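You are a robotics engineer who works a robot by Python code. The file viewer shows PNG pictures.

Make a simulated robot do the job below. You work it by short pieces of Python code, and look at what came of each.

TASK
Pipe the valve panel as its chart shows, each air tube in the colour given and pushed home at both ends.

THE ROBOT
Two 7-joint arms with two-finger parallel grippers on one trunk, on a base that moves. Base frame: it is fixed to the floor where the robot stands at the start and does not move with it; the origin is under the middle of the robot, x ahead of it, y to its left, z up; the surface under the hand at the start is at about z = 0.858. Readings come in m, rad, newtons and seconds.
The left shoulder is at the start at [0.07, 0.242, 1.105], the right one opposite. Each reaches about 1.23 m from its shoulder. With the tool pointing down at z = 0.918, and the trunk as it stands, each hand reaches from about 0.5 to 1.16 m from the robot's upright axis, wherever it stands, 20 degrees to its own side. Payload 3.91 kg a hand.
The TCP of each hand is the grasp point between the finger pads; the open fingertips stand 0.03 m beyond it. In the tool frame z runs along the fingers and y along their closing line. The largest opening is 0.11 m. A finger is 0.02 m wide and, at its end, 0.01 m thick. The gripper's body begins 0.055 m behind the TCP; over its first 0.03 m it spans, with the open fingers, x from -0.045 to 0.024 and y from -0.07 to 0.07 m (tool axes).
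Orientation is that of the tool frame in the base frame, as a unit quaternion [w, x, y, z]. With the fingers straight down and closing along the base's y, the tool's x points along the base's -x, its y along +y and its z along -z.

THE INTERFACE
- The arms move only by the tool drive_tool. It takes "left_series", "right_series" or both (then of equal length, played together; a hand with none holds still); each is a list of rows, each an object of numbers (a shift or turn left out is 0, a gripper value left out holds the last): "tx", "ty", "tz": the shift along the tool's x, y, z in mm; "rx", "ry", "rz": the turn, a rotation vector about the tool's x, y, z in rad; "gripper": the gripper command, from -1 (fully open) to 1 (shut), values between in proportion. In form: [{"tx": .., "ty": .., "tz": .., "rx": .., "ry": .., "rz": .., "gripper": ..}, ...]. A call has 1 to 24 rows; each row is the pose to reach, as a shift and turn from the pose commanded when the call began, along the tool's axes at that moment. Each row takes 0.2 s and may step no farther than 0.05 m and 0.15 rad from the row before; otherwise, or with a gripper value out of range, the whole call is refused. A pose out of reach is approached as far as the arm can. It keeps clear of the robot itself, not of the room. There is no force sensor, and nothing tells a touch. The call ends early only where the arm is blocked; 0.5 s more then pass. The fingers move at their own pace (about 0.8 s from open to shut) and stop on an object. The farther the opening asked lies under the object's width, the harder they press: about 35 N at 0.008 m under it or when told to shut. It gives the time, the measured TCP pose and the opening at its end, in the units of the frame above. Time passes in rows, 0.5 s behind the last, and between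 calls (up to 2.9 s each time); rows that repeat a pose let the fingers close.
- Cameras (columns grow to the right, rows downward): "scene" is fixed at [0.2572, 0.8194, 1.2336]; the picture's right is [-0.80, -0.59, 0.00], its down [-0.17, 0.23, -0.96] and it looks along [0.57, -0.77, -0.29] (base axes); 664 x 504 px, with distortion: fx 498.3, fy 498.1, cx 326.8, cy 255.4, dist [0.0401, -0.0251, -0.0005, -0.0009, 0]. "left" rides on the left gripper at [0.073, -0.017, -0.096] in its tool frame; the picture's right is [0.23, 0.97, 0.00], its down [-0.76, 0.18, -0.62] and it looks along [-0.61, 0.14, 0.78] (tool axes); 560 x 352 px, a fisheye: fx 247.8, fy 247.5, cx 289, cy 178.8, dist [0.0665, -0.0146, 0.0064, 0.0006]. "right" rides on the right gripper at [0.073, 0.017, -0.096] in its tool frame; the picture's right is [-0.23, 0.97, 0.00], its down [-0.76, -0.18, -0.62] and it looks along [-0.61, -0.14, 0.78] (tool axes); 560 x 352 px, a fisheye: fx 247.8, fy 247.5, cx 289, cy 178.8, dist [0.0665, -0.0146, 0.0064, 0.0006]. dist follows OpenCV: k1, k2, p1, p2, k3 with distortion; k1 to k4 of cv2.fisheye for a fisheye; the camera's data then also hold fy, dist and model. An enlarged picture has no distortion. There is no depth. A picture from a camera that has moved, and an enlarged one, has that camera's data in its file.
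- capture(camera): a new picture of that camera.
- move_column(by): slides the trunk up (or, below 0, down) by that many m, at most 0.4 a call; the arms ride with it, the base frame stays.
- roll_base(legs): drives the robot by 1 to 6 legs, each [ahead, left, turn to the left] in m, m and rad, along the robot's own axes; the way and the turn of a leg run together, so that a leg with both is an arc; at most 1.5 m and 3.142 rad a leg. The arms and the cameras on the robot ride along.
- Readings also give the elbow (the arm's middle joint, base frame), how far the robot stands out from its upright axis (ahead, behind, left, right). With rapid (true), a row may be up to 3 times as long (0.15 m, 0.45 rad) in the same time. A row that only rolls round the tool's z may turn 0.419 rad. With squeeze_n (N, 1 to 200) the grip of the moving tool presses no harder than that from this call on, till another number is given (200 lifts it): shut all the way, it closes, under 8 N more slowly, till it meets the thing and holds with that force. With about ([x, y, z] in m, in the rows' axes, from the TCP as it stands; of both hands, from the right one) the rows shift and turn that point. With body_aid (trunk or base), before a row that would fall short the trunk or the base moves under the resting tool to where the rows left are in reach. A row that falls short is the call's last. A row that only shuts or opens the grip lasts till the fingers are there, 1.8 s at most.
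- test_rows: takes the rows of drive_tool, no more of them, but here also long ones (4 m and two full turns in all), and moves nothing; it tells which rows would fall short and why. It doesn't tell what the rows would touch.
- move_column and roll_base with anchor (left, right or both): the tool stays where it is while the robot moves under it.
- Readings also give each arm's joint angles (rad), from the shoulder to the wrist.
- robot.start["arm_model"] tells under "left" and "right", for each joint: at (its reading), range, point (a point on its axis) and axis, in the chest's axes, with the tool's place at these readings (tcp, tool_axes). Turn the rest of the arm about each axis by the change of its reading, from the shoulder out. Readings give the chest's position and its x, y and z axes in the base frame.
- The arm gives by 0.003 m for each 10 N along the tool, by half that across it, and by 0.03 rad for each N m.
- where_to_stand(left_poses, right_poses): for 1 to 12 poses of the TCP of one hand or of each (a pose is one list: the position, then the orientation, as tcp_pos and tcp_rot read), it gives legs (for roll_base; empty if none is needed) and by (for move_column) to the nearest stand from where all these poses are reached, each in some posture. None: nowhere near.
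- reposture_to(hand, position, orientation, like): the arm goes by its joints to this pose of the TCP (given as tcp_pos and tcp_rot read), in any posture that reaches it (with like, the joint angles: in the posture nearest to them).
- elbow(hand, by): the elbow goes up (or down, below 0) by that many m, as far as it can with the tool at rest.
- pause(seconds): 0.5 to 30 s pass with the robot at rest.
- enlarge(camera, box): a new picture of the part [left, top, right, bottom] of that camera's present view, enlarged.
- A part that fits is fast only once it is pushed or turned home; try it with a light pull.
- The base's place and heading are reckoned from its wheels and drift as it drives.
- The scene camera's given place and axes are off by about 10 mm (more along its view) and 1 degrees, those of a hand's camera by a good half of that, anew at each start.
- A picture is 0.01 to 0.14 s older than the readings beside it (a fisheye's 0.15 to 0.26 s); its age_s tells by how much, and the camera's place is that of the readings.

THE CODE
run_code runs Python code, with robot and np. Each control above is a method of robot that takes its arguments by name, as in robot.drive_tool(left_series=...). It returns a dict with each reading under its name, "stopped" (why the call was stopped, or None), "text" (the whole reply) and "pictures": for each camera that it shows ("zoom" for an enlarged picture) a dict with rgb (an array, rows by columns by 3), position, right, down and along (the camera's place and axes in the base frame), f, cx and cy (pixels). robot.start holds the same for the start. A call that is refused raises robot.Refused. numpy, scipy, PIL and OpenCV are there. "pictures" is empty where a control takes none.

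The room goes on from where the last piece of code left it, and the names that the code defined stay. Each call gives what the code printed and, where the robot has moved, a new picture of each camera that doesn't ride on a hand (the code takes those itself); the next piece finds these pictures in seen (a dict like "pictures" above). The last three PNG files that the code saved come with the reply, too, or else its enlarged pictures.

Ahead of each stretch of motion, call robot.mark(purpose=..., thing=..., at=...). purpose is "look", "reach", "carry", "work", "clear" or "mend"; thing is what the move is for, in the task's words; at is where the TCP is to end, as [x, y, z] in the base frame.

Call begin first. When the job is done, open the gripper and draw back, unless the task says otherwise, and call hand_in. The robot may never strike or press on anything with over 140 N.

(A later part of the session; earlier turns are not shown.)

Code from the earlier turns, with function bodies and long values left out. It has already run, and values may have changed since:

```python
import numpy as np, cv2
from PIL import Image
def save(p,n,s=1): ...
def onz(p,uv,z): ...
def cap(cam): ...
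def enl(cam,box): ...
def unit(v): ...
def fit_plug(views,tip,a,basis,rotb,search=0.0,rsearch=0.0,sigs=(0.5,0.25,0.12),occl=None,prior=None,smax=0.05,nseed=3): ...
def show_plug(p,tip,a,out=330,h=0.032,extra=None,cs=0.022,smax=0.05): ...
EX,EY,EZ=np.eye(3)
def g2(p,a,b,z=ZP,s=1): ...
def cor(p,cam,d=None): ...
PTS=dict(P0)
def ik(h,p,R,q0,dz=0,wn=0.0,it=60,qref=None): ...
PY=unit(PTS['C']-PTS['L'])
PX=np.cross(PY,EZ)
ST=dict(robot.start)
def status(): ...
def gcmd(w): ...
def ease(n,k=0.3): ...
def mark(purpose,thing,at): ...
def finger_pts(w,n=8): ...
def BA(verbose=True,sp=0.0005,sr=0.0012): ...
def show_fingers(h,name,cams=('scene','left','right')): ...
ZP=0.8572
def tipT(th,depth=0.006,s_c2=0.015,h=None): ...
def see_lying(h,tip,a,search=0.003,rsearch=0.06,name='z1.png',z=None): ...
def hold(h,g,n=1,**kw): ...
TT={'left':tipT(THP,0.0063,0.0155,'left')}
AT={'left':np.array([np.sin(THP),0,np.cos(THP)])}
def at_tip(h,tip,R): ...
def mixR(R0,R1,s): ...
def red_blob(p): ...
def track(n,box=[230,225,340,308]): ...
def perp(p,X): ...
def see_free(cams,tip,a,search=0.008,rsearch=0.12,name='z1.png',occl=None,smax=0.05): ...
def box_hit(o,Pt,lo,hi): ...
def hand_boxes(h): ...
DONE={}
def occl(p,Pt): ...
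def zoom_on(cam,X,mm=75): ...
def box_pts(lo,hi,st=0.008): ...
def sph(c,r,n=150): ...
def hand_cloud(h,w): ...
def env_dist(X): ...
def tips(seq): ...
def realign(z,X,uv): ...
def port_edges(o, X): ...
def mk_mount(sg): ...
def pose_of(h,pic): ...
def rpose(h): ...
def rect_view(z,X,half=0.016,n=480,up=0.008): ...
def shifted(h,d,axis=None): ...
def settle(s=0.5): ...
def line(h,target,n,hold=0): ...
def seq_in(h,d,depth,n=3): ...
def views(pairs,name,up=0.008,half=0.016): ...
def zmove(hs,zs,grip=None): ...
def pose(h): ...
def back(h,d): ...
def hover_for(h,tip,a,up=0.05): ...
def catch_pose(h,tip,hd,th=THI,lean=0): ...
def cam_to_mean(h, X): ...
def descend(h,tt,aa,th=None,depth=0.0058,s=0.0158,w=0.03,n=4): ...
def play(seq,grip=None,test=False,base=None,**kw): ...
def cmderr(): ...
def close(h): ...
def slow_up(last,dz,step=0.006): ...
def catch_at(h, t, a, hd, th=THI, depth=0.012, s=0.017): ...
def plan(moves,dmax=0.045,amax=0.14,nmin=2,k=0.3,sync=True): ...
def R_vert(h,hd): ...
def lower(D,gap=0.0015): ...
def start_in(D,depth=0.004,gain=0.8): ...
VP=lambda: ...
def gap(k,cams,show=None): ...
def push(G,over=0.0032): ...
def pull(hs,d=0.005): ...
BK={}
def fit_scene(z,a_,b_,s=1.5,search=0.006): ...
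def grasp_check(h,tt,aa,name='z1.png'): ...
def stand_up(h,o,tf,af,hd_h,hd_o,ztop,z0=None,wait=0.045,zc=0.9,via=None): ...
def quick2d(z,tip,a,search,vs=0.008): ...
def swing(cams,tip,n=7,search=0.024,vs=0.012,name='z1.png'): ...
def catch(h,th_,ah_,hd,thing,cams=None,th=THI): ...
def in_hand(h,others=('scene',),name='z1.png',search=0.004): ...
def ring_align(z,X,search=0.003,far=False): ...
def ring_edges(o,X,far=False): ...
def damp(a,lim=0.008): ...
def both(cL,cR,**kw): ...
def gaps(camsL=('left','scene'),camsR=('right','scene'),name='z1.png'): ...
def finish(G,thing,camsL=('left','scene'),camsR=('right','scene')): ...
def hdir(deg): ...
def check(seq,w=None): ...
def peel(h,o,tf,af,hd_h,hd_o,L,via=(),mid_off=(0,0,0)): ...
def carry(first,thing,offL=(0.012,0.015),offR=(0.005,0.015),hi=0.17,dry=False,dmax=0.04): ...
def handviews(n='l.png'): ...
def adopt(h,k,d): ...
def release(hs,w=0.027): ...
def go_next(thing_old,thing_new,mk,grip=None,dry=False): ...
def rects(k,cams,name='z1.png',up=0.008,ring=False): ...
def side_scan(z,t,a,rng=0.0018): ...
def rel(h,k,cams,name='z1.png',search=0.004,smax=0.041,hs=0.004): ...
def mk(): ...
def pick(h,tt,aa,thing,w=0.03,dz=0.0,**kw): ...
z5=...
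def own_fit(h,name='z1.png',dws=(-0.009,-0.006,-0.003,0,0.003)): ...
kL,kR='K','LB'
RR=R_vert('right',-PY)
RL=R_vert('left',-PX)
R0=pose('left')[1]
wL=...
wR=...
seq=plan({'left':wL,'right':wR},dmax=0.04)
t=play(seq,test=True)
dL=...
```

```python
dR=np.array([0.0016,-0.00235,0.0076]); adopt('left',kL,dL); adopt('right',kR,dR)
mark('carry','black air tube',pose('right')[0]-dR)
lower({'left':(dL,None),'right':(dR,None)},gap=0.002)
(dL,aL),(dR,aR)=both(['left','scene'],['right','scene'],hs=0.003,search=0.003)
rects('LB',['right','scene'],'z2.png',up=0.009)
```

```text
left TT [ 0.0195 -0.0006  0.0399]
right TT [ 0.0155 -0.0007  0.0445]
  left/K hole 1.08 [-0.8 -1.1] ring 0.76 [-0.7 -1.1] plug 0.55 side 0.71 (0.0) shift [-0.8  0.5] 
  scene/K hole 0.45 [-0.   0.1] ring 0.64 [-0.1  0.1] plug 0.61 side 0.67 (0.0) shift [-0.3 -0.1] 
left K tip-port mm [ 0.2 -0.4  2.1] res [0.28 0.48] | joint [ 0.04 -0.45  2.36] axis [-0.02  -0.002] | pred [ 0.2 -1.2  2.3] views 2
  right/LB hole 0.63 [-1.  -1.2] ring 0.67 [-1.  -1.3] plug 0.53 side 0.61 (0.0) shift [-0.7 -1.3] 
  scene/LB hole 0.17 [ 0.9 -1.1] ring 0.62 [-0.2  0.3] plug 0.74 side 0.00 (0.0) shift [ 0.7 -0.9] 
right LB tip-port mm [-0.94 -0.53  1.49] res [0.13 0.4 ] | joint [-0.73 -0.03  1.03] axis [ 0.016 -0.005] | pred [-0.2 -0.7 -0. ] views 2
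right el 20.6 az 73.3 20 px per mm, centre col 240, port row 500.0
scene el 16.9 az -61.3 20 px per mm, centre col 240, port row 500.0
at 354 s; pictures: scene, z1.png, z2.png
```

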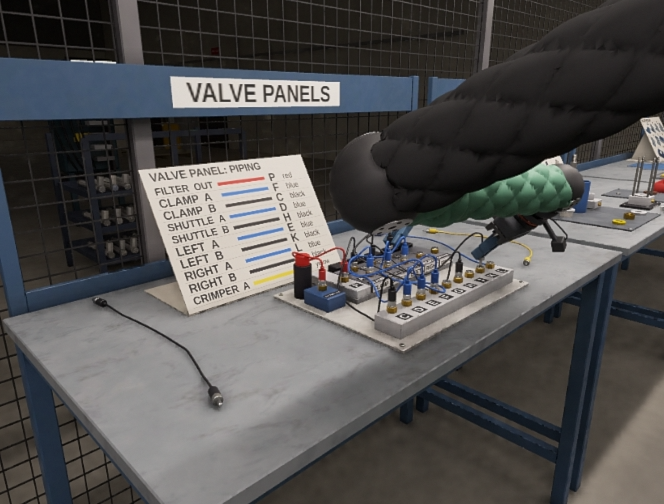

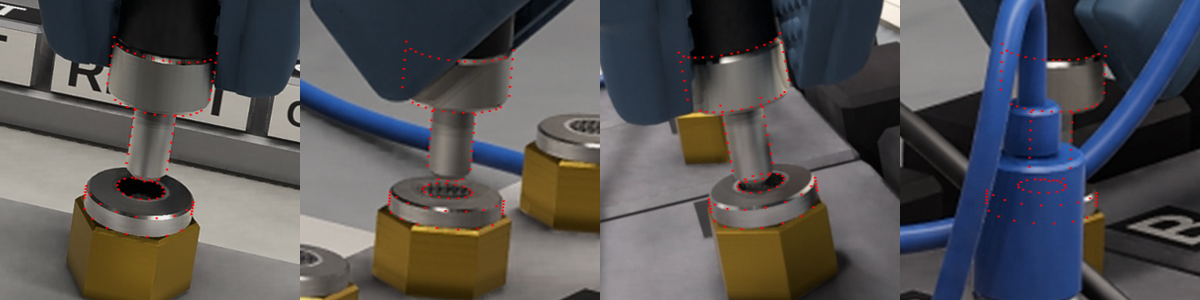

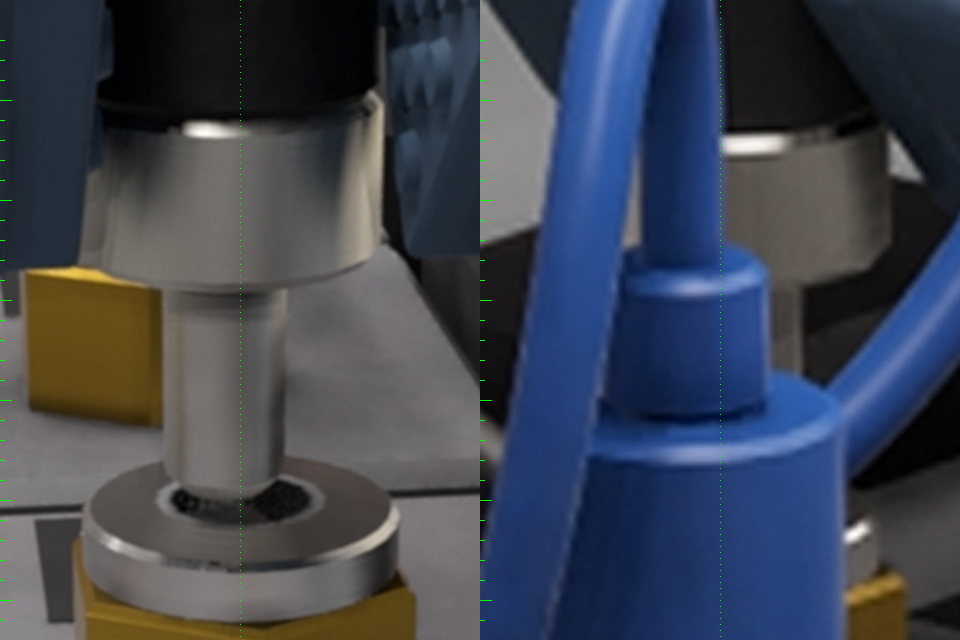

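```python
dR=np.array([-0.001,-0.00055,0.0013])
mark('work','black air tube',pose('right')[0]-[0,0,0.0133])
start_in({'left':dL,'right':dR}); G=gaps(camsR=('right',),name='z3.png'); print(G)
if max(G.values())<0.0102: G=finish(G,'black air tube',camsL=('left','scene'),camsR=('right',))
```

```text
K [('left', 9.9, 0.48, 0.73), ('scene', 9.9, 0.67, 0.62)]
LB [('right', 9.2, 0.57, 0.67)]
{'left': 0.009900000000000006, 'right': 0.009200000000000003}
K [('left', 0.2, 0.6, 0.71), ('scene', -0.1, 0.68, 0.69)]
LB [('right', 0.4, 0.71, 0.62)]
K [('left', 0.4, 0.63, 0.63), ('scene', 0.1, 0.7, 0.68)]
LB [('right', -0.5, 0.66, 0.65)]
at 358 s; pictures: scene, z3.png, z1.png, z2.png
```

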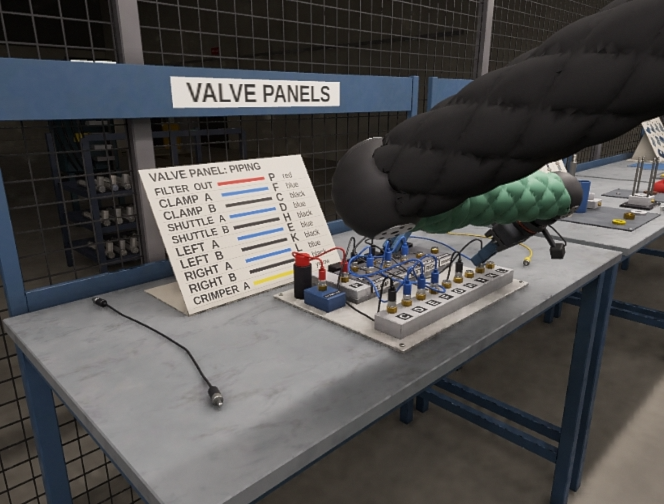

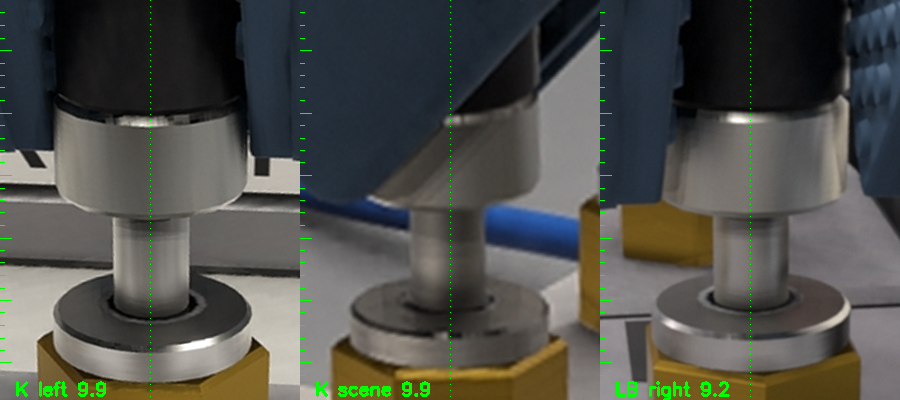

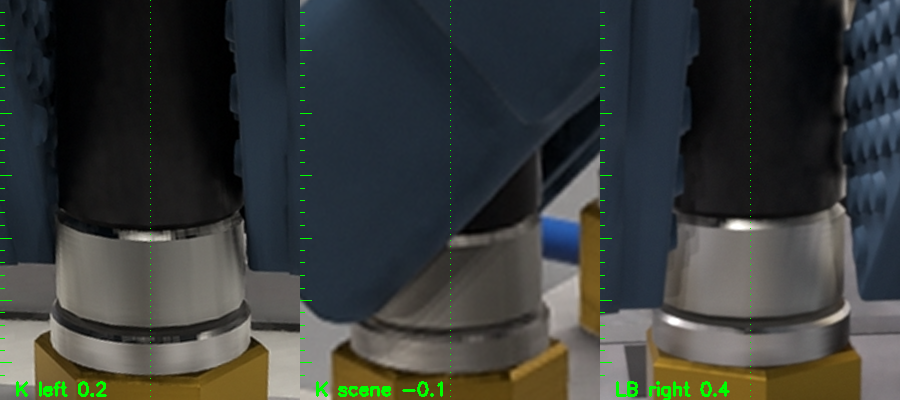

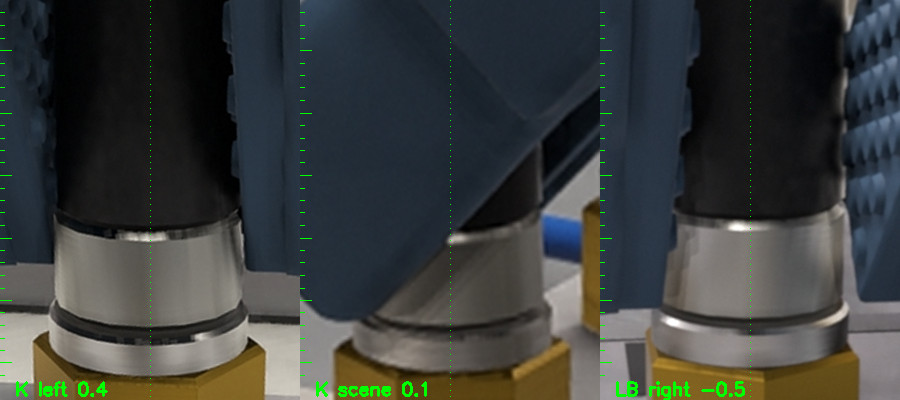

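```python
DONE.update(K='black',LB='black')
zl=cor(enl('left',[60,20,260,220]),'left'); save(zl,'z1.png',1.5)
zs=cor(enl('scene',[360,205,550,300]),'scene'); save(zs,'z2.png',1.5)
```

```text
at 358 s; pictures: z1.png, z2.png
```

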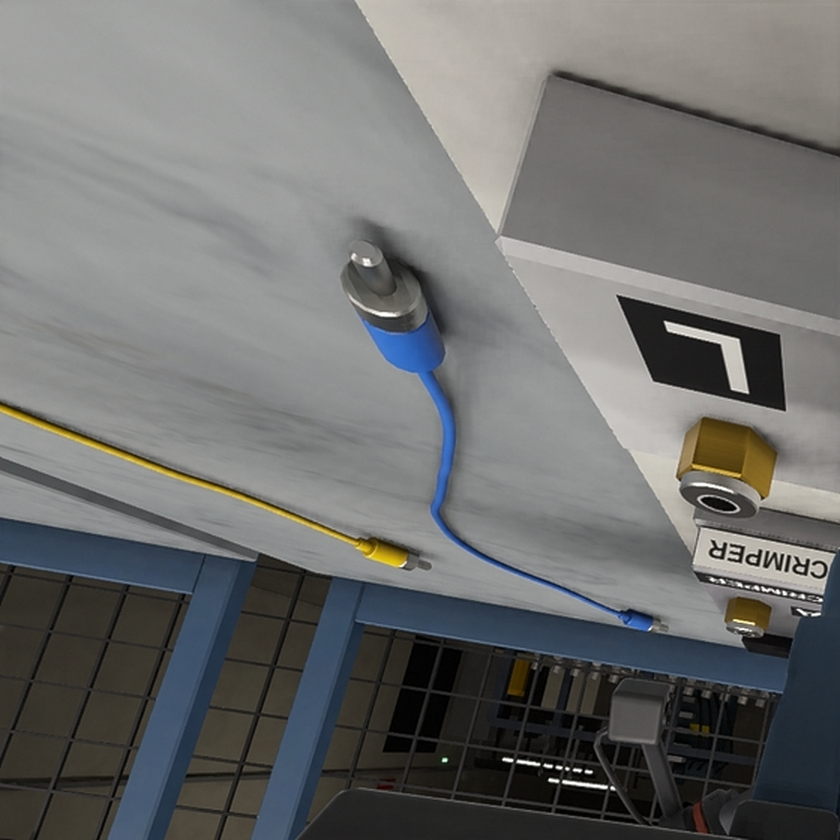

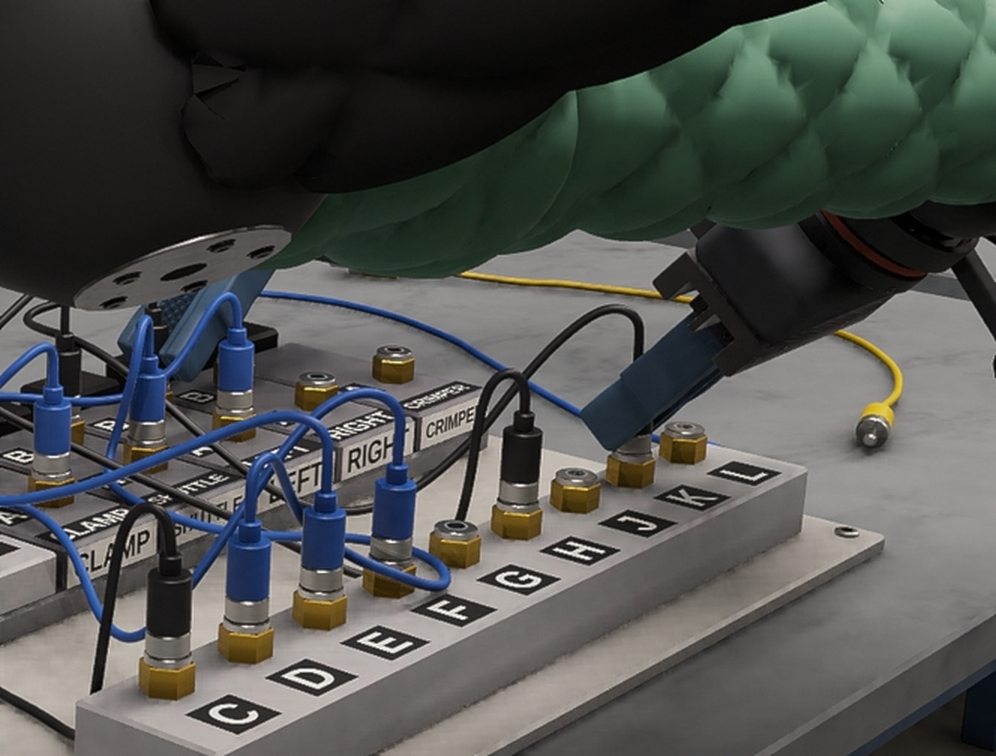

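```python
print(status())
```

```text
left [ 0.5866 -0.2041  0.9316] [ 0.358  0.079  0.93  -0.032] w 0.0137 q [ 1.09  0.19 -1.79  1.93  0.28 -1.55  1.7 ] el [0.54 0.31 1.15]
right [ 0.8005 -0.1987  0.9309] [ 0.321 -0.584  0.694  0.273] w 0.0136 q [ 1.21  0.88 -1.72  1.59  2.21 -0.59 -1.24] el [ 0.42 -0.63  1.27]
t 358.0 chest [0.0127, -0.0041, 1.4044]
None
at 358 s; pictures: none, as the robot has not moved
```

```python
print('b2 near',g2(zl,(365,254),(425,372),ZP,1.5))
print('b2 far',g2(zl,(668,629),(620,614),ZP,1.5))
print('y far',g2(zl,(431,567),(358,543),ZP,1.5))
print('y near',g2(zs,(872,440),(888,402),ZP,1.5))
print('y far z5',g2(z5,(137,208),(226,213),ZP,1.5))
s=cap('scene'); save(s,'s.png') if False else Image.fromarray(s['rgb']).resize((1328,1008)).save('s.png')
Image.fromarray(zl['rgb']).resize((int(zl['rgb'].shape[1]*1.5),int(zl['rgb'].shape[0]*1.5))).save('zl.png')
Image.fromarray(zs['rgb']).resize((int(zs['rgb'].shape[1]*1.5),int(zs['rgb'].shape[0]*1.5))).save('zs.png')
```

```text
b2 near (array([ 0.5902, -0.3382,  0.8572]), array([-0.8898,  0.4563,  0.    ]))
b2 far (array([ 1.0291, -0.4483,  0.8572]), array([0.8407, 0.5415, 0.    ]))
y far (array([ 0.912 , -0.5802,  0.8572]), array([0.9263, 0.3767, 0.    ]))
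y near (array([ 0.5558, -0.4167,  0.8572]), array([-0.1543,  0.988 ,  0.    ]))
y far z5 (array([ 0.9087, -0.5784,  0.8572]), array([0.9295, 0.3688, 0.    ]))
at 358 s; pictures: s.png, zl.png, zs.png
```

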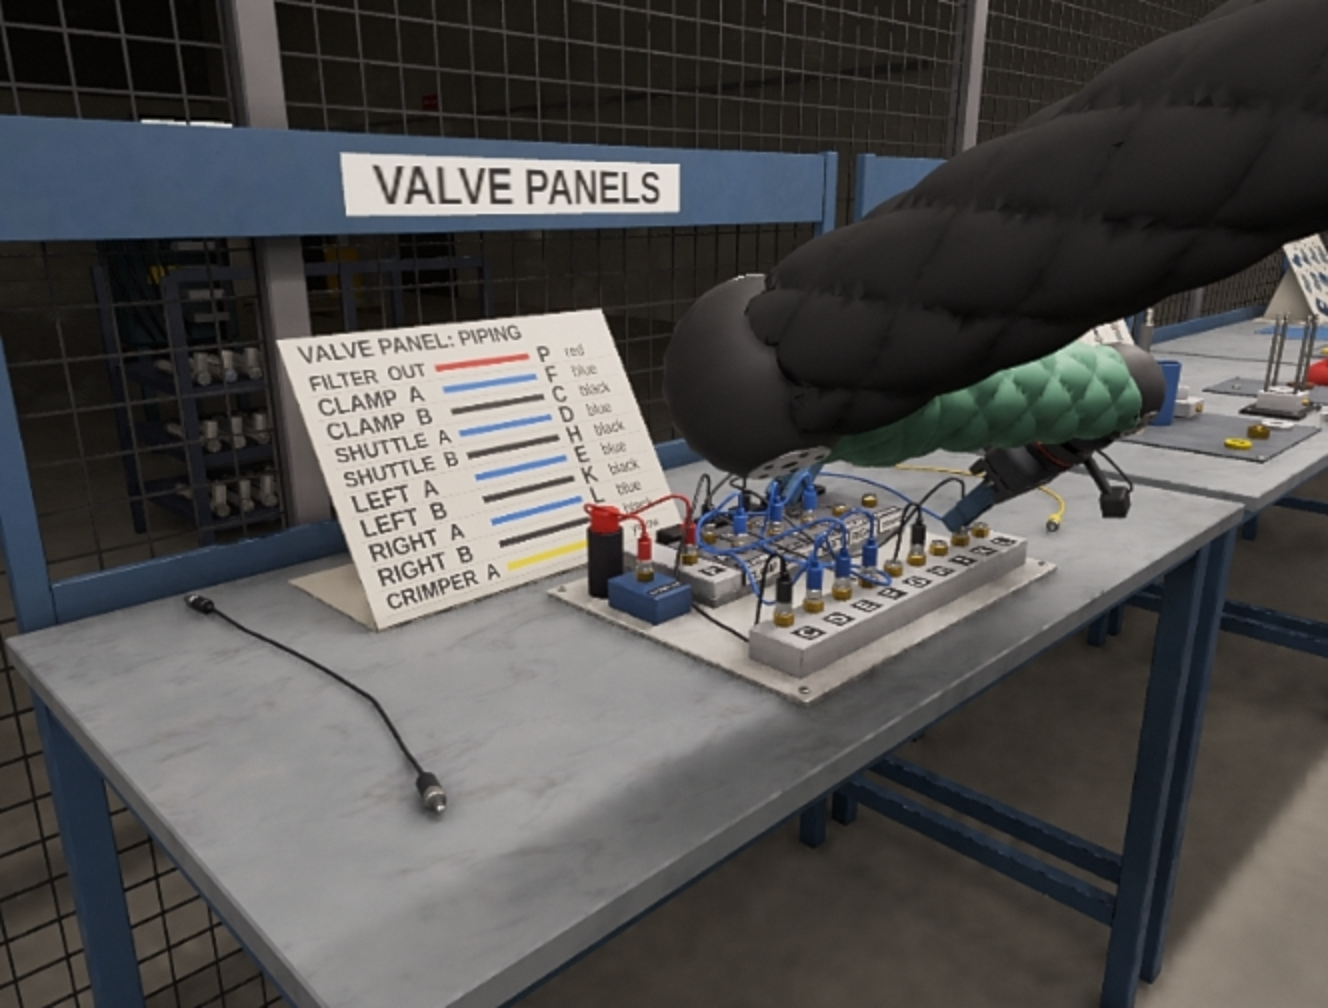

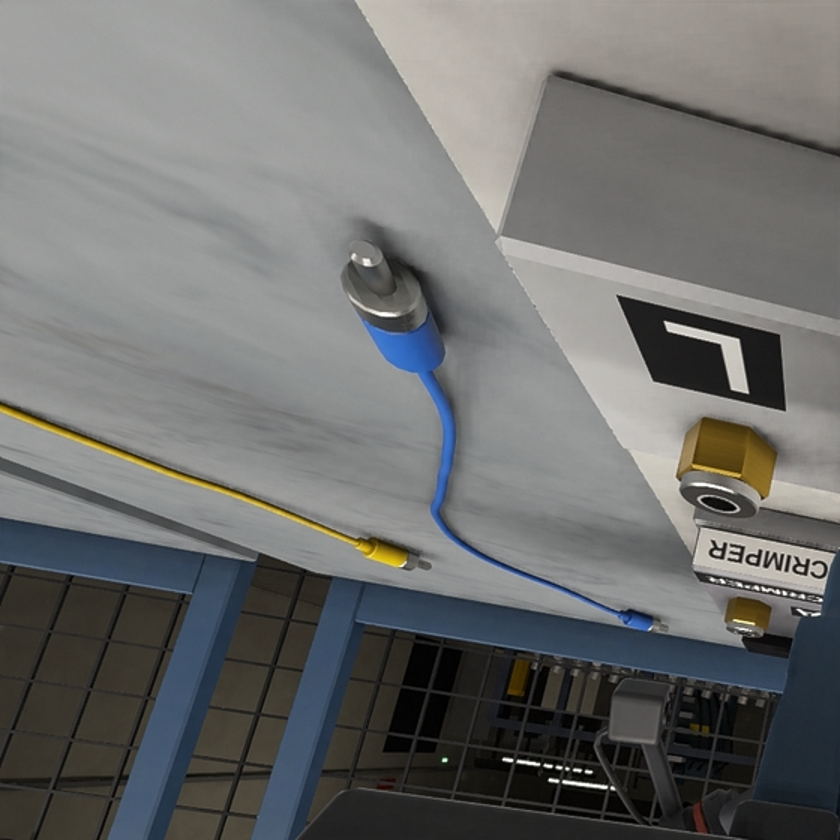

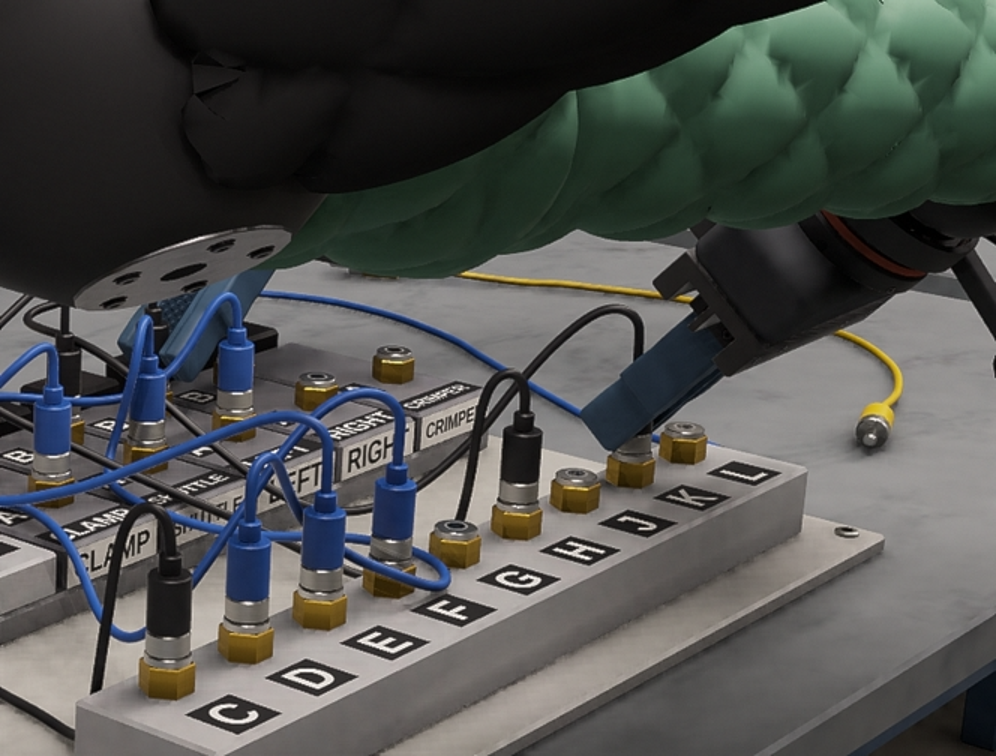

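```python
t0,a0=g2(zl,(668,629),(620,614),ZP,1.5)
zz=zoom_on('left',t0-0.022*a0,110)
tt,aa,sc=fit_plug([zz],t0,a0,[EX,EY],[EZ],search=0.012,rsearch=0.2,nseed=2)
print(tt,aa,sc); Image.fromarray(show_plug(zz,tt,aa,400)).save('z1.png')
handviews()
hv=hover_for('right',tt,aa); print(hv)
def mk():
    bL=back('left',0.08); bR=back('right',0.08); cw=catch_pose('left',[0.53,-0.27,1.0],hdir(10))
    return {'left':[bL,((bL[0]+cw[0])/2+[-0.005,0,0.01],mixR(bL[1],cw[1],0.45)),cw],'right':[bR,(np.array([0.87,-0.37,1.03]),mixR(bR[1],hv[1],0.45)),hv]}
print(mk()['left'])
go_next('black air tube',('blue air tube','right'),mk,dry=True)
print(PX,PY)
```

```text
[ 1.0289 -0.4486  0.8572] [0.828  0.5607 0.    ] 0.5722101496781055
(array([ 0.9947, -0.472 ,  0.9312]), array([[ 0.6343,  0.5607,  0.5323],
       [ 0.4295, -0.828 ,  0.3604],
       [ 0.6428,  0.    , -0.766 ]]))
[(array([ 0.5347, -0.1943,  0.9916]), array([[-0.731 ,  0.1698,  0.6609],
       [ 0.1243,  0.9855, -0.1158],
       [-0.6709, -0.0025, -0.7415]])), (array([ 0.5198, -0.2285,  1.0279]), array([[-0.7041,  0.247 ,  0.6657],
       [ 0.1777,  0.969 , -0.1715],
       [-0.6875, -0.0025, -0.7262]])), (array([ 0.5149, -0.2626,  1.0443]), array([[-0.6652,  0.3391,  0.6652],
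       [ 0.2398,  0.9407, -0.2398],
       [-0.7071, -0.    , -0.7071]]))]
n 30 {'lblocks': (0.012, 0), 'lports': (0.004, 2), 'rblocks': (0.008, 0), 'rports': (0.004, 0), 'rjm': (0.092, 20), 'hands': (0.113, 0), 'arms': (0.144, 0)} end elbows {'left': array([0.58, 0.24, 1.21]), 'right': array([ 0.39, -0.65,  1.22])}
right hand would fall short: row 18, 19, 20, 21, 22, 23, 24 (row 18: joint 7 at its end (1 is at the shoulder); short by 0.007 m and 0.052 rad; another posture of the arm reaches the last pose; with body_aid the robot looks for a place from which the rows are in reach)
[ 0.9853 -0.1706  0.    ] [0.1706 0.9853 0.    ]
at 358 s; pictures: scene, z1.png, l.png
```

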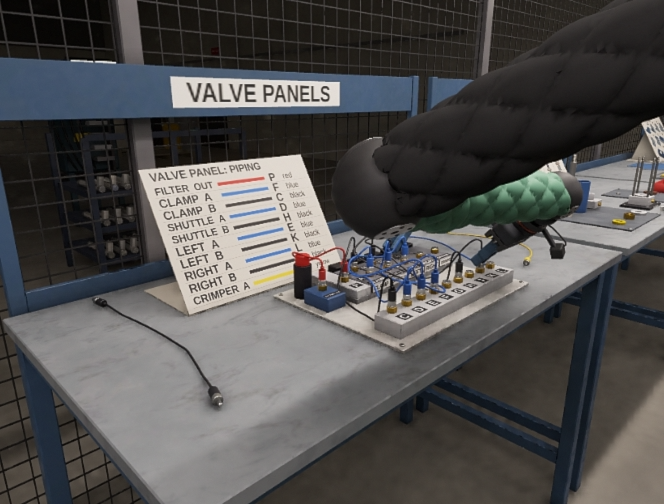

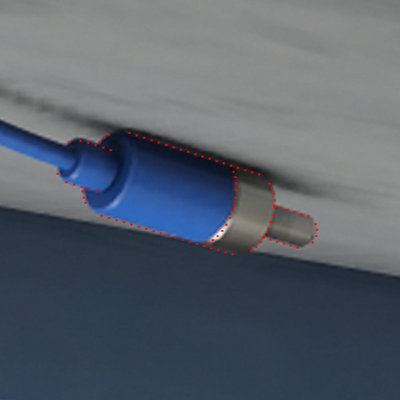

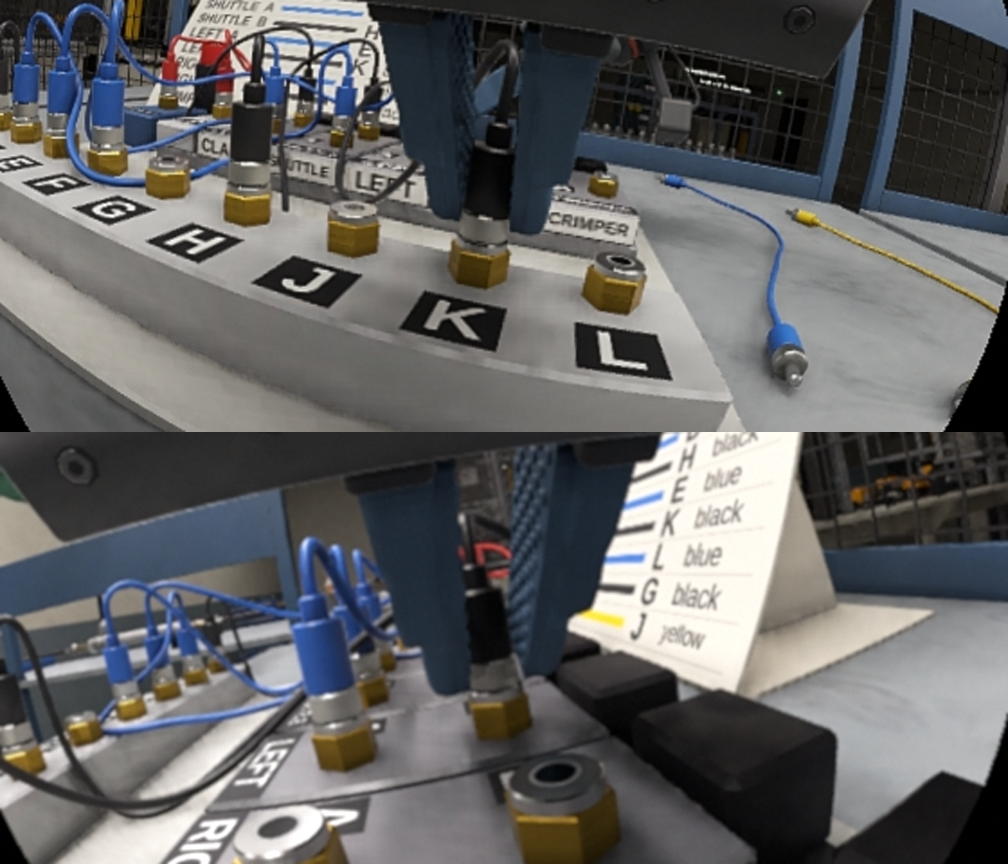

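```python
AM=robot.start['arm_model']['right']
print(AM if isinstance(AM,dict) and len(str(AM))<2500 else str(AM)[:2500])
from scipy.spatial.transform import Rotation as Rot
R0=pose('right')[1]; rv=Rot.from_matrix(R0.T@hv[1]).as_rotvec(); print(rv,np.linalg.norm(rv))
def qpath(h,seq,step=3):
    q=np.array(ST[h+'_joint angles'])
    for i,(p,R) in enumerate(seq[h]):
        q,e,el,m=ik(h,p,R,q,wn=0.05,it=15)
        if i%step==0 or i==len(seq[h])-1: print(i,np.round(q,2),np.round(e,4),np.round(el,2),round(m,2))
qpath('right',plan(mk()))
```

```text
{'at': [1.77622, 0.71367, -1.2226, 1.98549, -1.22156, 1.9354, -1.77762], 'range': [[-1.15192, 2.96706], [-0.40143, 2.56563], [-2.56563, 2.56563], [0.03491, 2.51327], [-2.86234, 2.86234], [-2.00713, 2.00713], [-3.00197, 3.00197]], 'point': [[0.0606, -0.1579, 0.001], [0.0606, -0.2445, 0.0008], [0.1805, -0.3507, 0.0267], [0.4798, -0.5723, 0.1043], [0.5426, -0.438, 0.1744], [0.6058, -0.1279, 0.2972], [0.6067, -0.1278, 0.2422]], 'axis': [[0.0, -1.0, -0.0018], [0.2123, 0.0018, -0.9772], [0.7388, -0.6548, 0.1593], [-0.4179, -0.2596, 0.8706], [0.1863, 0.9134, 0.3618], [-0.9785, 0.2056, -0.0152], [0.016, 0.0024, -0.9999]], 'slides': [False, False, False, False, False, False, False], 'tcp': [0.6089, -0.1275, 0.1073], 'tool_axes': [[-0.9999, 0.0002, -0.016], [0.0002, 1.0, 0.0024], [0.016, 0.0024, -0.9999]]}
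[-0.2103  0.745  -2.4635] 2.5822410291035136
0 [ 1.17  0.86 -1.65  1.56  2.18 -0.62 -1.22] 0.0 [ 0.42 -0.63  1.25] 0.69
3 [ 1.09  0.91 -1.52  1.59  2.09 -0.7  -1.17] 0.0 [ 0.4  -0.65  1.24] 0.77
6 [ 1.06  0.98 -1.4   1.62  2.05 -0.81 -1.23] 0.0 [ 0.37 -0.68  1.24] 0.81
9 [ 1.07  0.99 -1.33  1.59  1.93 -0.96 -1.53] 0.0 [ 0.36 -0.68  1.25] 0.93
12 [ 1.09  0.97 -1.29  1.52  1.81 -1.05 -1.87] 0.0 [ 0.38 -0.67  1.26] 0.96
15 [ 1.1   0.95 -1.26  1.45  1.69 -1.06 -2.23] 0.0 [ 0.39 -0.67  1.25] 0.77
18 [ 1.08  0.93 -1.24  1.38  1.59 -1.01 -2.63] 0.0 [ 0.39 -0.66  1.25] 0.38
21 [ 1.32  0.96 -1.67  1.33  1.64 -0.7  -2.91] 0.0442 [ 0.4  -0.67  1.31] 0.09
24 [ 1.07  0.91 -1.37  1.35  1.17 -0.64 -2.91] 0.072 [ 0.39 -0.65  1.23] 0.09
27 [ 1.04  0.89 -1.37  1.33  1.02 -0.54 -2.91] 0.0895 [ 0.39 -0.65  1.22] 0.09
29 [ 1.04  0.89 -1.37  1.33  1.01 -0.54 -2.91] 0.0909 [ 0.39 -0.65  1.22] 0.09
at 358 s; pictures: none, as the robot has not moved
```

```python
tfar,afar=tt.copy(),aa.copy()
t0,a0=g2(zl,(365,254),(425,372),ZP,1.5)
zz=zoom_on('left',t0-0.022*a0,75)
tn,an,sc=fit_plug([zz],t0,a0,[EX,EY],[EZ],search=0.006,rsearch=0.2,nseed=2)
print(tn,an,sc); Image.fromarray(show_plug(zz,tn,an,400)).save('z1.png')
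hvn=hover_for('right',tn,an); print(hvn)
print(Rot.from_matrix(R0.T@hvn[1]).as_rotvec())
bR=back('right',0.08); bL=back('left',0.08)
cw=catch_pose('left',[0.55,-0.08,1.08],hdir(10))
mv={'left':[bL,((bL[0]+cw[0])/2+[-0.005,0,0.01],mixR(bL[1],cw[1],0.45)),cw],'right':[bR,(np.array([0.74,-0.35,1.03]),mixR(bR[1],hvn[1],0.5)),hvn]}
seq=plan(mv); check(seq,{'left':0.06,'right':0.03}); qpath('right',seq); print(play(seq,test=True))
pg=(hvn[0]-[0,0,0.05],hvn[1]); W=hand_cloud('right',0.03)@pg[1].T+pg[0]; print(env_dist(W))
```

```text
[ 0.589  -0.3373  0.8572] [-0.8883  0.4593  0.    ] 0.6205269618368078
(array([ 0.6258, -0.3562,  0.9312]), array([[-0.6805,  0.4593, -0.571 ],
       [ 0.3519,  0.8883,  0.2952],
       [ 0.6428,  0.    , -0.766 ]]))
[0.1756 1.0443 2.0143]
n 26 {'lblocks': (0.012, 0), 'lports': (0.002, 0), 'ljm': (0.121, 25), 'rblocks': (0.008, 0), 'rports': (0.006, 1), 'hands': (0.113, 0), 'arms': (0.144, 0)} end elbows {'left': array([0.56, 0.45, 1.29]), 'right': array([ 0.36, -0.69,  1.27])}
0 [ 1.17  0.86 -1.65  1.56  2.18 -0.62 -1.22] 0.0 [ 0.42 -0.63  1.25] 0.68
3 [ 1.1   0.92 -1.52  1.59  2.1  -0.71 -1.18] 0.0 [ 0.39 -0.65  1.24] 0.76
6 [ 1.12  1.01 -1.47  1.66  2.01 -0.8  -0.94] 0.0 [ 0.36 -0.69  1.26] 0.85
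9 [ 1.21  1.06 -1.52  1.71  1.86 -0.95 -0.44] 0.0 [ 0.35 -0.7   1.3 ] 0.81
12 [ 1.26  1.07 -1.54  1.72  1.8  -1.14 -0.01] 0.0 [ 0.35 -0.7   1.31] 0.8
15 [ 1.28  1.05 -1.57  1.72  1.81 -1.32  0.37] 0.0 [ 0.36 -0.7   1.31] 0.69
18 [ 1.25  1.03 -1.61  1.7   1.86 -1.44  0.72] 0.0 [ 0.37 -0.69  1.3 ] 0.57
21 [ 1.2   1.02 -1.64  1.68  1.92 -1.49  0.96] 0.0 [ 0.37 -0.69  1.28] 0.52
24 [ 1.16  1.01 -1.64  1.67  1.94 -1.5   1.04] 0.0 [ 0.36 -0.69  1.27] 0.5
25 [ 1.16  1.01 -1.63  1.67  1.94 -1.51  1.04] 0.0 [ 0.36 -0.69  1.27] 0.5
every row is in reach
{'table': np.float64(0.0011428849561253562), 'knob': np.float64(0.3976801902790893), 'blocks': np.float64(0.006062907161969696), 'ports': np.float64(0.034003374658380235), 'chart': np.float64(0.26255550031076874), 'fence': np.float64(0.33475361672855175)}
at 358 s; pictures: scene, z1.png
```

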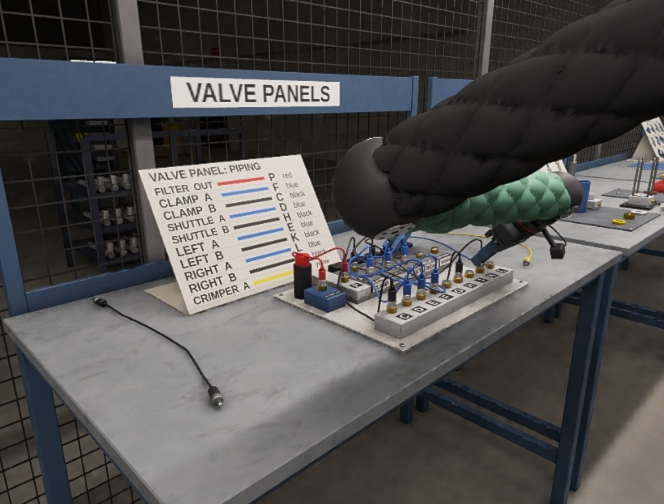

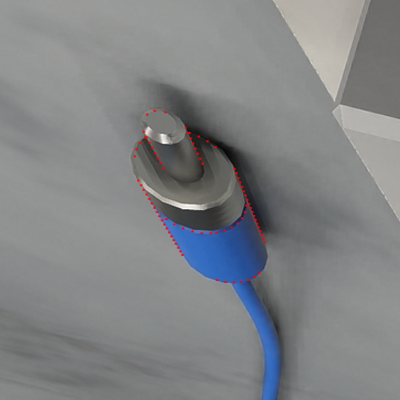

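```python
loc=lambda X: np.c_[(np.atleast_2d(X)-PTS['C'])@PX,(np.atleast_2d(X)-PTS['C'])@PY,np.atleast_2d(X)[:,2]]
for z in (0.85,0.856,0.86):
    print(z,np.round(loc(onz(zl,np.array([(355,0),(497,235),(680,490)])/1.5,z)),4))
for z in (0.885,0.89):
    print('block',z,np.round(loc(onz(zl,np.array([(497,237),(620,440)])/1.5,z)),4))
print('L',loc(PTS['L']),'CR',loc(PTS['CR']),'plug',loc([tn,tn-0.04*an]))
Lw=loc(W)
for zmax in (0.86,0.87,0.895,0.91):
    m=Lw[:,2]<zmax; i=np.argmax(Lw[m,1]); print(zmax,np.round(Lw[m][i],4))
```

```text
0.85 [[-0.0365 -0.4032  0.85  ]
 [ 0.0072 -0.4033  0.85  ]
 [ 0.135  -0.3901  0.85  ]]
0.856 [[-0.0421 -0.398   0.856 ]
 [-0.001  -0.3981  0.856 ]
 [ 0.1192 -0.3857  0.856 ]]
0.86 [[-0.0457 -0.3945  0.86  ]
 [-0.0064 -0.3946  0.86  ]
 [ 0.1087 -0.3827  0.86  ]]
block 0.885 [[-0.0398 -0.373   0.885 ]
 [ 0.0192 -0.3732  0.885 ]]
block 0.89 [[-0.0466 -0.3687  0.89  ]
 [ 0.0079 -0.3688  0.89  ]]
L [[-0.0003 -0.3434  0.902 ]] CR [[ 0.1514 -0.3545  0.9019]] plug [[ 0.0129 -0.4315  0.8572]
 [ 0.051  -0.4436  0.8572]]
0.86 [ 0.0405 -0.4133  0.8592]
0.87 [ 0.0344 -0.4114  0.8646]
0.895 [ 0.1407 -0.3962  0.8944]
0.91 [ 0.1247 -0.3911  0.9085]
at 358 s; pictures: none, as the robot has not moved
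```

```python
tt,aa=tn.copy(),an.copy(); hv=hover_for('right',tt,aa)
def mk():
    bL=back('left',0.08); bR=back('right',0.08); cw=catch_pose('left',[0.54,-0.19,1.02],hdir(30))
    return {'left':[bL,((bL[0]+cw[0])/2+[-0.003,0,0.004],mixR(bL[1],cw[1],0.45)),cw],'right':[bR,(np.array([0.74,-0.345,1.03]),mixR(bR[1],hv[1],0.5)),hv]}
go_next('black air tube',('blue air tube','right'),mk,dry=True)
seq=plan(mk()); cl=hand_cloud('right',0.03)
for i,(p,R) in enumerate(seq['right']):
    W=cl@R.T+p; e=env_dist(W); print(i,np.round(p,3),round(W[:,2].min(),3),{k:round(float(v),3) for k,v in e.items() if v<0.05})
```

```text
n 26 {'lblocks': (0.012, 0), 'lports': (0.004, 0), 'rblocks': (0.008, 0), 'rports': (0.004, 1), 'hands': (0.113, 0), 'arms': (0.144, 0)} end elbows {'left': array([0.55, 0.39, 1.19]), 'right': array([ 0.36, -0.69,  1.27])}
every row is in reach
0 [ 0.801 -0.199  0.931] 0.903 {'blocks': 0.008, 'ports': 0.006}
1 [ 0.8   -0.202  0.934] 0.907 {'blocks': 0.012, 'ports': 0.006}
2 [ 0.799 -0.211  0.942] 0.914 {'blocks': 0.019, 'ports': 0.007}
3 [ 0.797 -0.227  0.955] 0.928 {'blocks': 0.033, 'ports': 0.018}
4 [ 0.793 -0.246  0.973] 0.945 {'ports': 0.043}
5 [ 0.789 -0.263  0.985] 0.957 {}
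6 [ 0.784 -0.279  0.994] 0.964 {}
7 [ 0.779 -0.294  1.003] 0.97 {}
8 [ 0.773 -0.307  1.011] 0.976 {}
9 [ 0.768 -0.319  1.018] 0.981 {}
10 [ 0.762 -0.328  1.023] 0.985 {}
11 [ 0.755 -0.336  1.027] 0.988 {}
12 [ 0.748 -0.342  1.029] 0.99 {}
13 [ 0.74  -0.345  1.03 ] 0.992 {}
14 [ 0.73  -0.347  1.028] 0.99 {}
15 [ 0.719 -0.35   1.023] 0.984 {}
16 [ 0.707 -0.351  1.014] 0.975 {}
17 [ 0.693 -0.353  1.002] 0.964 {}
18 [ 0.678 -0.354  0.989] 0.952 {}
19 [ 0.663 -0.355  0.973] 0.938 {}
20 [ 0.65  -0.356  0.959] 0.925 {}
21 [ 0.64  -0.356  0.947] 0.915 {}
22 [ 0.632 -0.356  0.939] 0.908 {}
23 [ 0.628 -0.356  0.934] 0.903 {'blocks': 0.047}
24 [ 0.626 -0.356  0.932] 0.901 {'blocks': 0.045}
25 [ 0.626 -0.356  0.931] 0.901 {'blocks': 0.045}
at 358 s; pictures: scene
```

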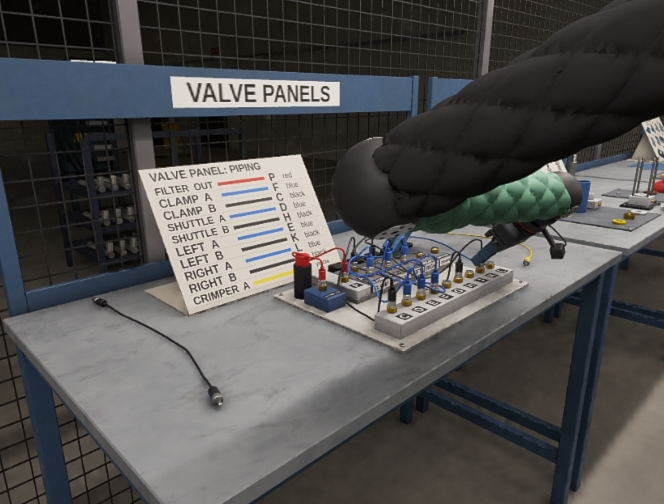

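```python
ok=go_next('black air tube',('blue air tube','right'),mk,grip={'left':{10:gcmd(0.06)},'right':{8:gcmd(0.032)}})
if ok:
    tt,aa=see_lying('right',tt,aa,search=0.005,rsearch=0.12); handviews()
```

```text
spring {'left': array([-0.5, -1. ,  2.7]), 'right': array([0.4, 0.8, 1.5])} 0.0269 0.0274
n 26 {'lblocks': (0.014, 0), 'lports': (0.004, 2), 'rblocks': (0.01, 0), 'rports': (0.004, 1), 'hands': (0.113, 0), 'arms': (0.144, 0)} end elbows {'left': array([0.55, 0.39, 1.19]), 'right': array([ 0.36, -0.69,  1.27])}
every row is in reach
left [ 0.5282 -0.1766  1.0642] [ 0.36   0.311  0.869 -0.134] w 0.06 q [ 1.28  0.34 -1.79  2.25  0.38 -1.3   1.4 ] el [0.57 0.39 1.25]
right [ 0.6252 -0.3575  0.9324] [-0.33   0.221  0.914  0.081] w 0.0314 q [ 1.53  0.96 -2.15  1.69  2.13 -1.29  0.94] el [ 0.4  -0.67  1.37]
t 365.7 chest [0.0132, -0.0041, 1.4037]
plug [ 0.5877 -0.3336  0.8572] [-0.8729  0.4879  0.    ] score 0.46 free z [ 0.5866 -0.3335  0.8529] 0.52
at 366 s; pictures: scene, z1.png, l.png
```

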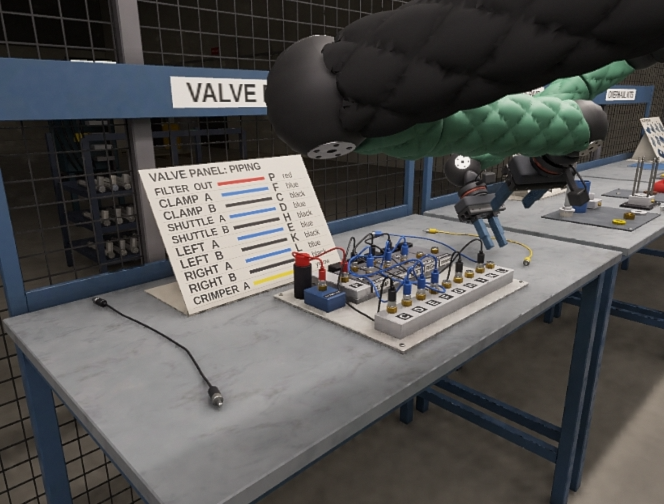

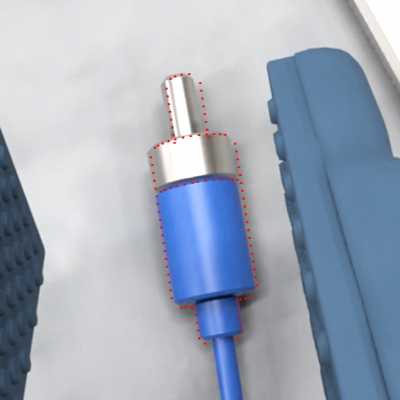

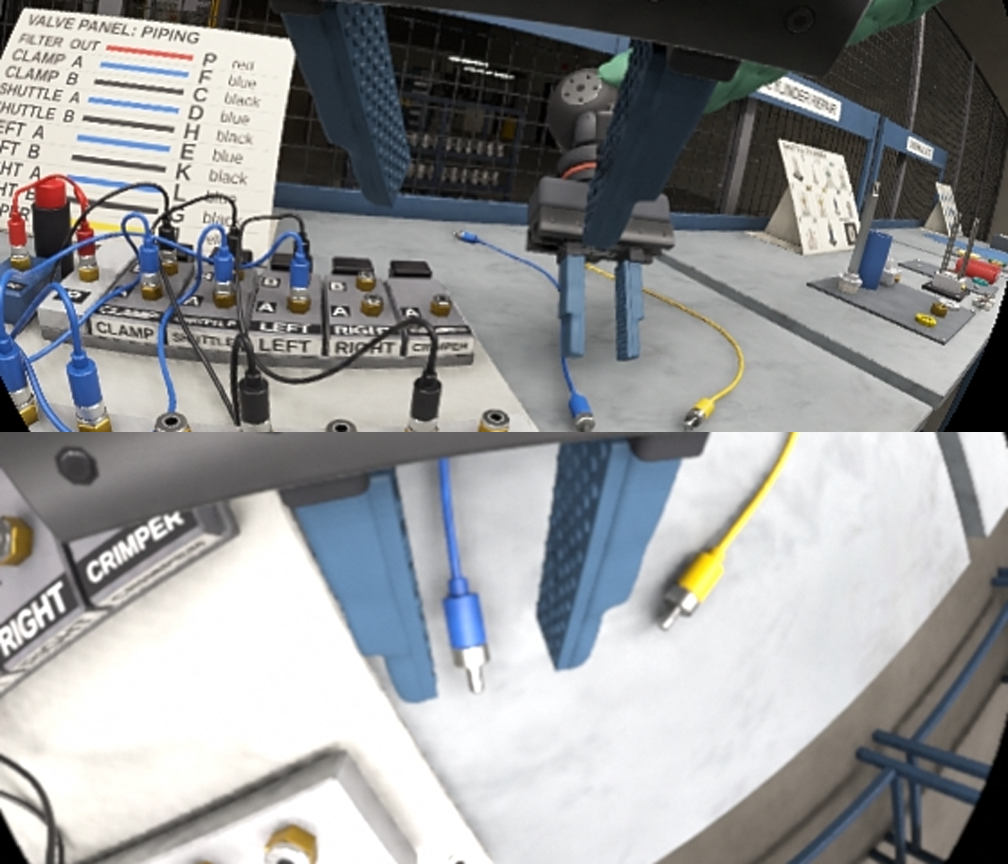

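```python
ty,ay=see_lying('right',np.array([0.5558,-0.4167,ZP]),unit([-0.1543,0.988,0]),search=0.012,rsearch=0.25,name='z2.png')
BK['yn']=(ty,ay)
ok=pick('right',tt,aa,'blue air tube',s=0.0168,dz=-0.0012); print(ok); status(); handviews()
```

```text
plug [ 0.5558 -0.4134  0.8572] [-0.1777  0.9841  0.    ] score 0.67 free z [ 0.5548 -0.4145  0.855 ] 0.69
plug minus wanted: along 0.0 side -0.5 up -0.5 score 0.51 c1 z 0.8492
width 0.0135
True
left [ 0.5281 -0.1764  1.0643] [ 0.36   0.312  0.869 -0.134] w 0.06 q [ 1.28  0.34 -1.79  2.25  0.38 -1.3   1.4 ] el [0.57 0.38 1.25]
right [ 0.6233 -0.3543  0.8788] [-0.332  0.238  0.909  0.085] w 0.0135 q [ 1.46  0.93 -2.15  1.63  2.14 -1.23  0.93] el [ 0.42 -0.66  1.35]
t 367.9 chest [0.0131, -0.0039, 1.4035]
at 368 s; pictures: scene, z2.png, z1.png, l.png
```

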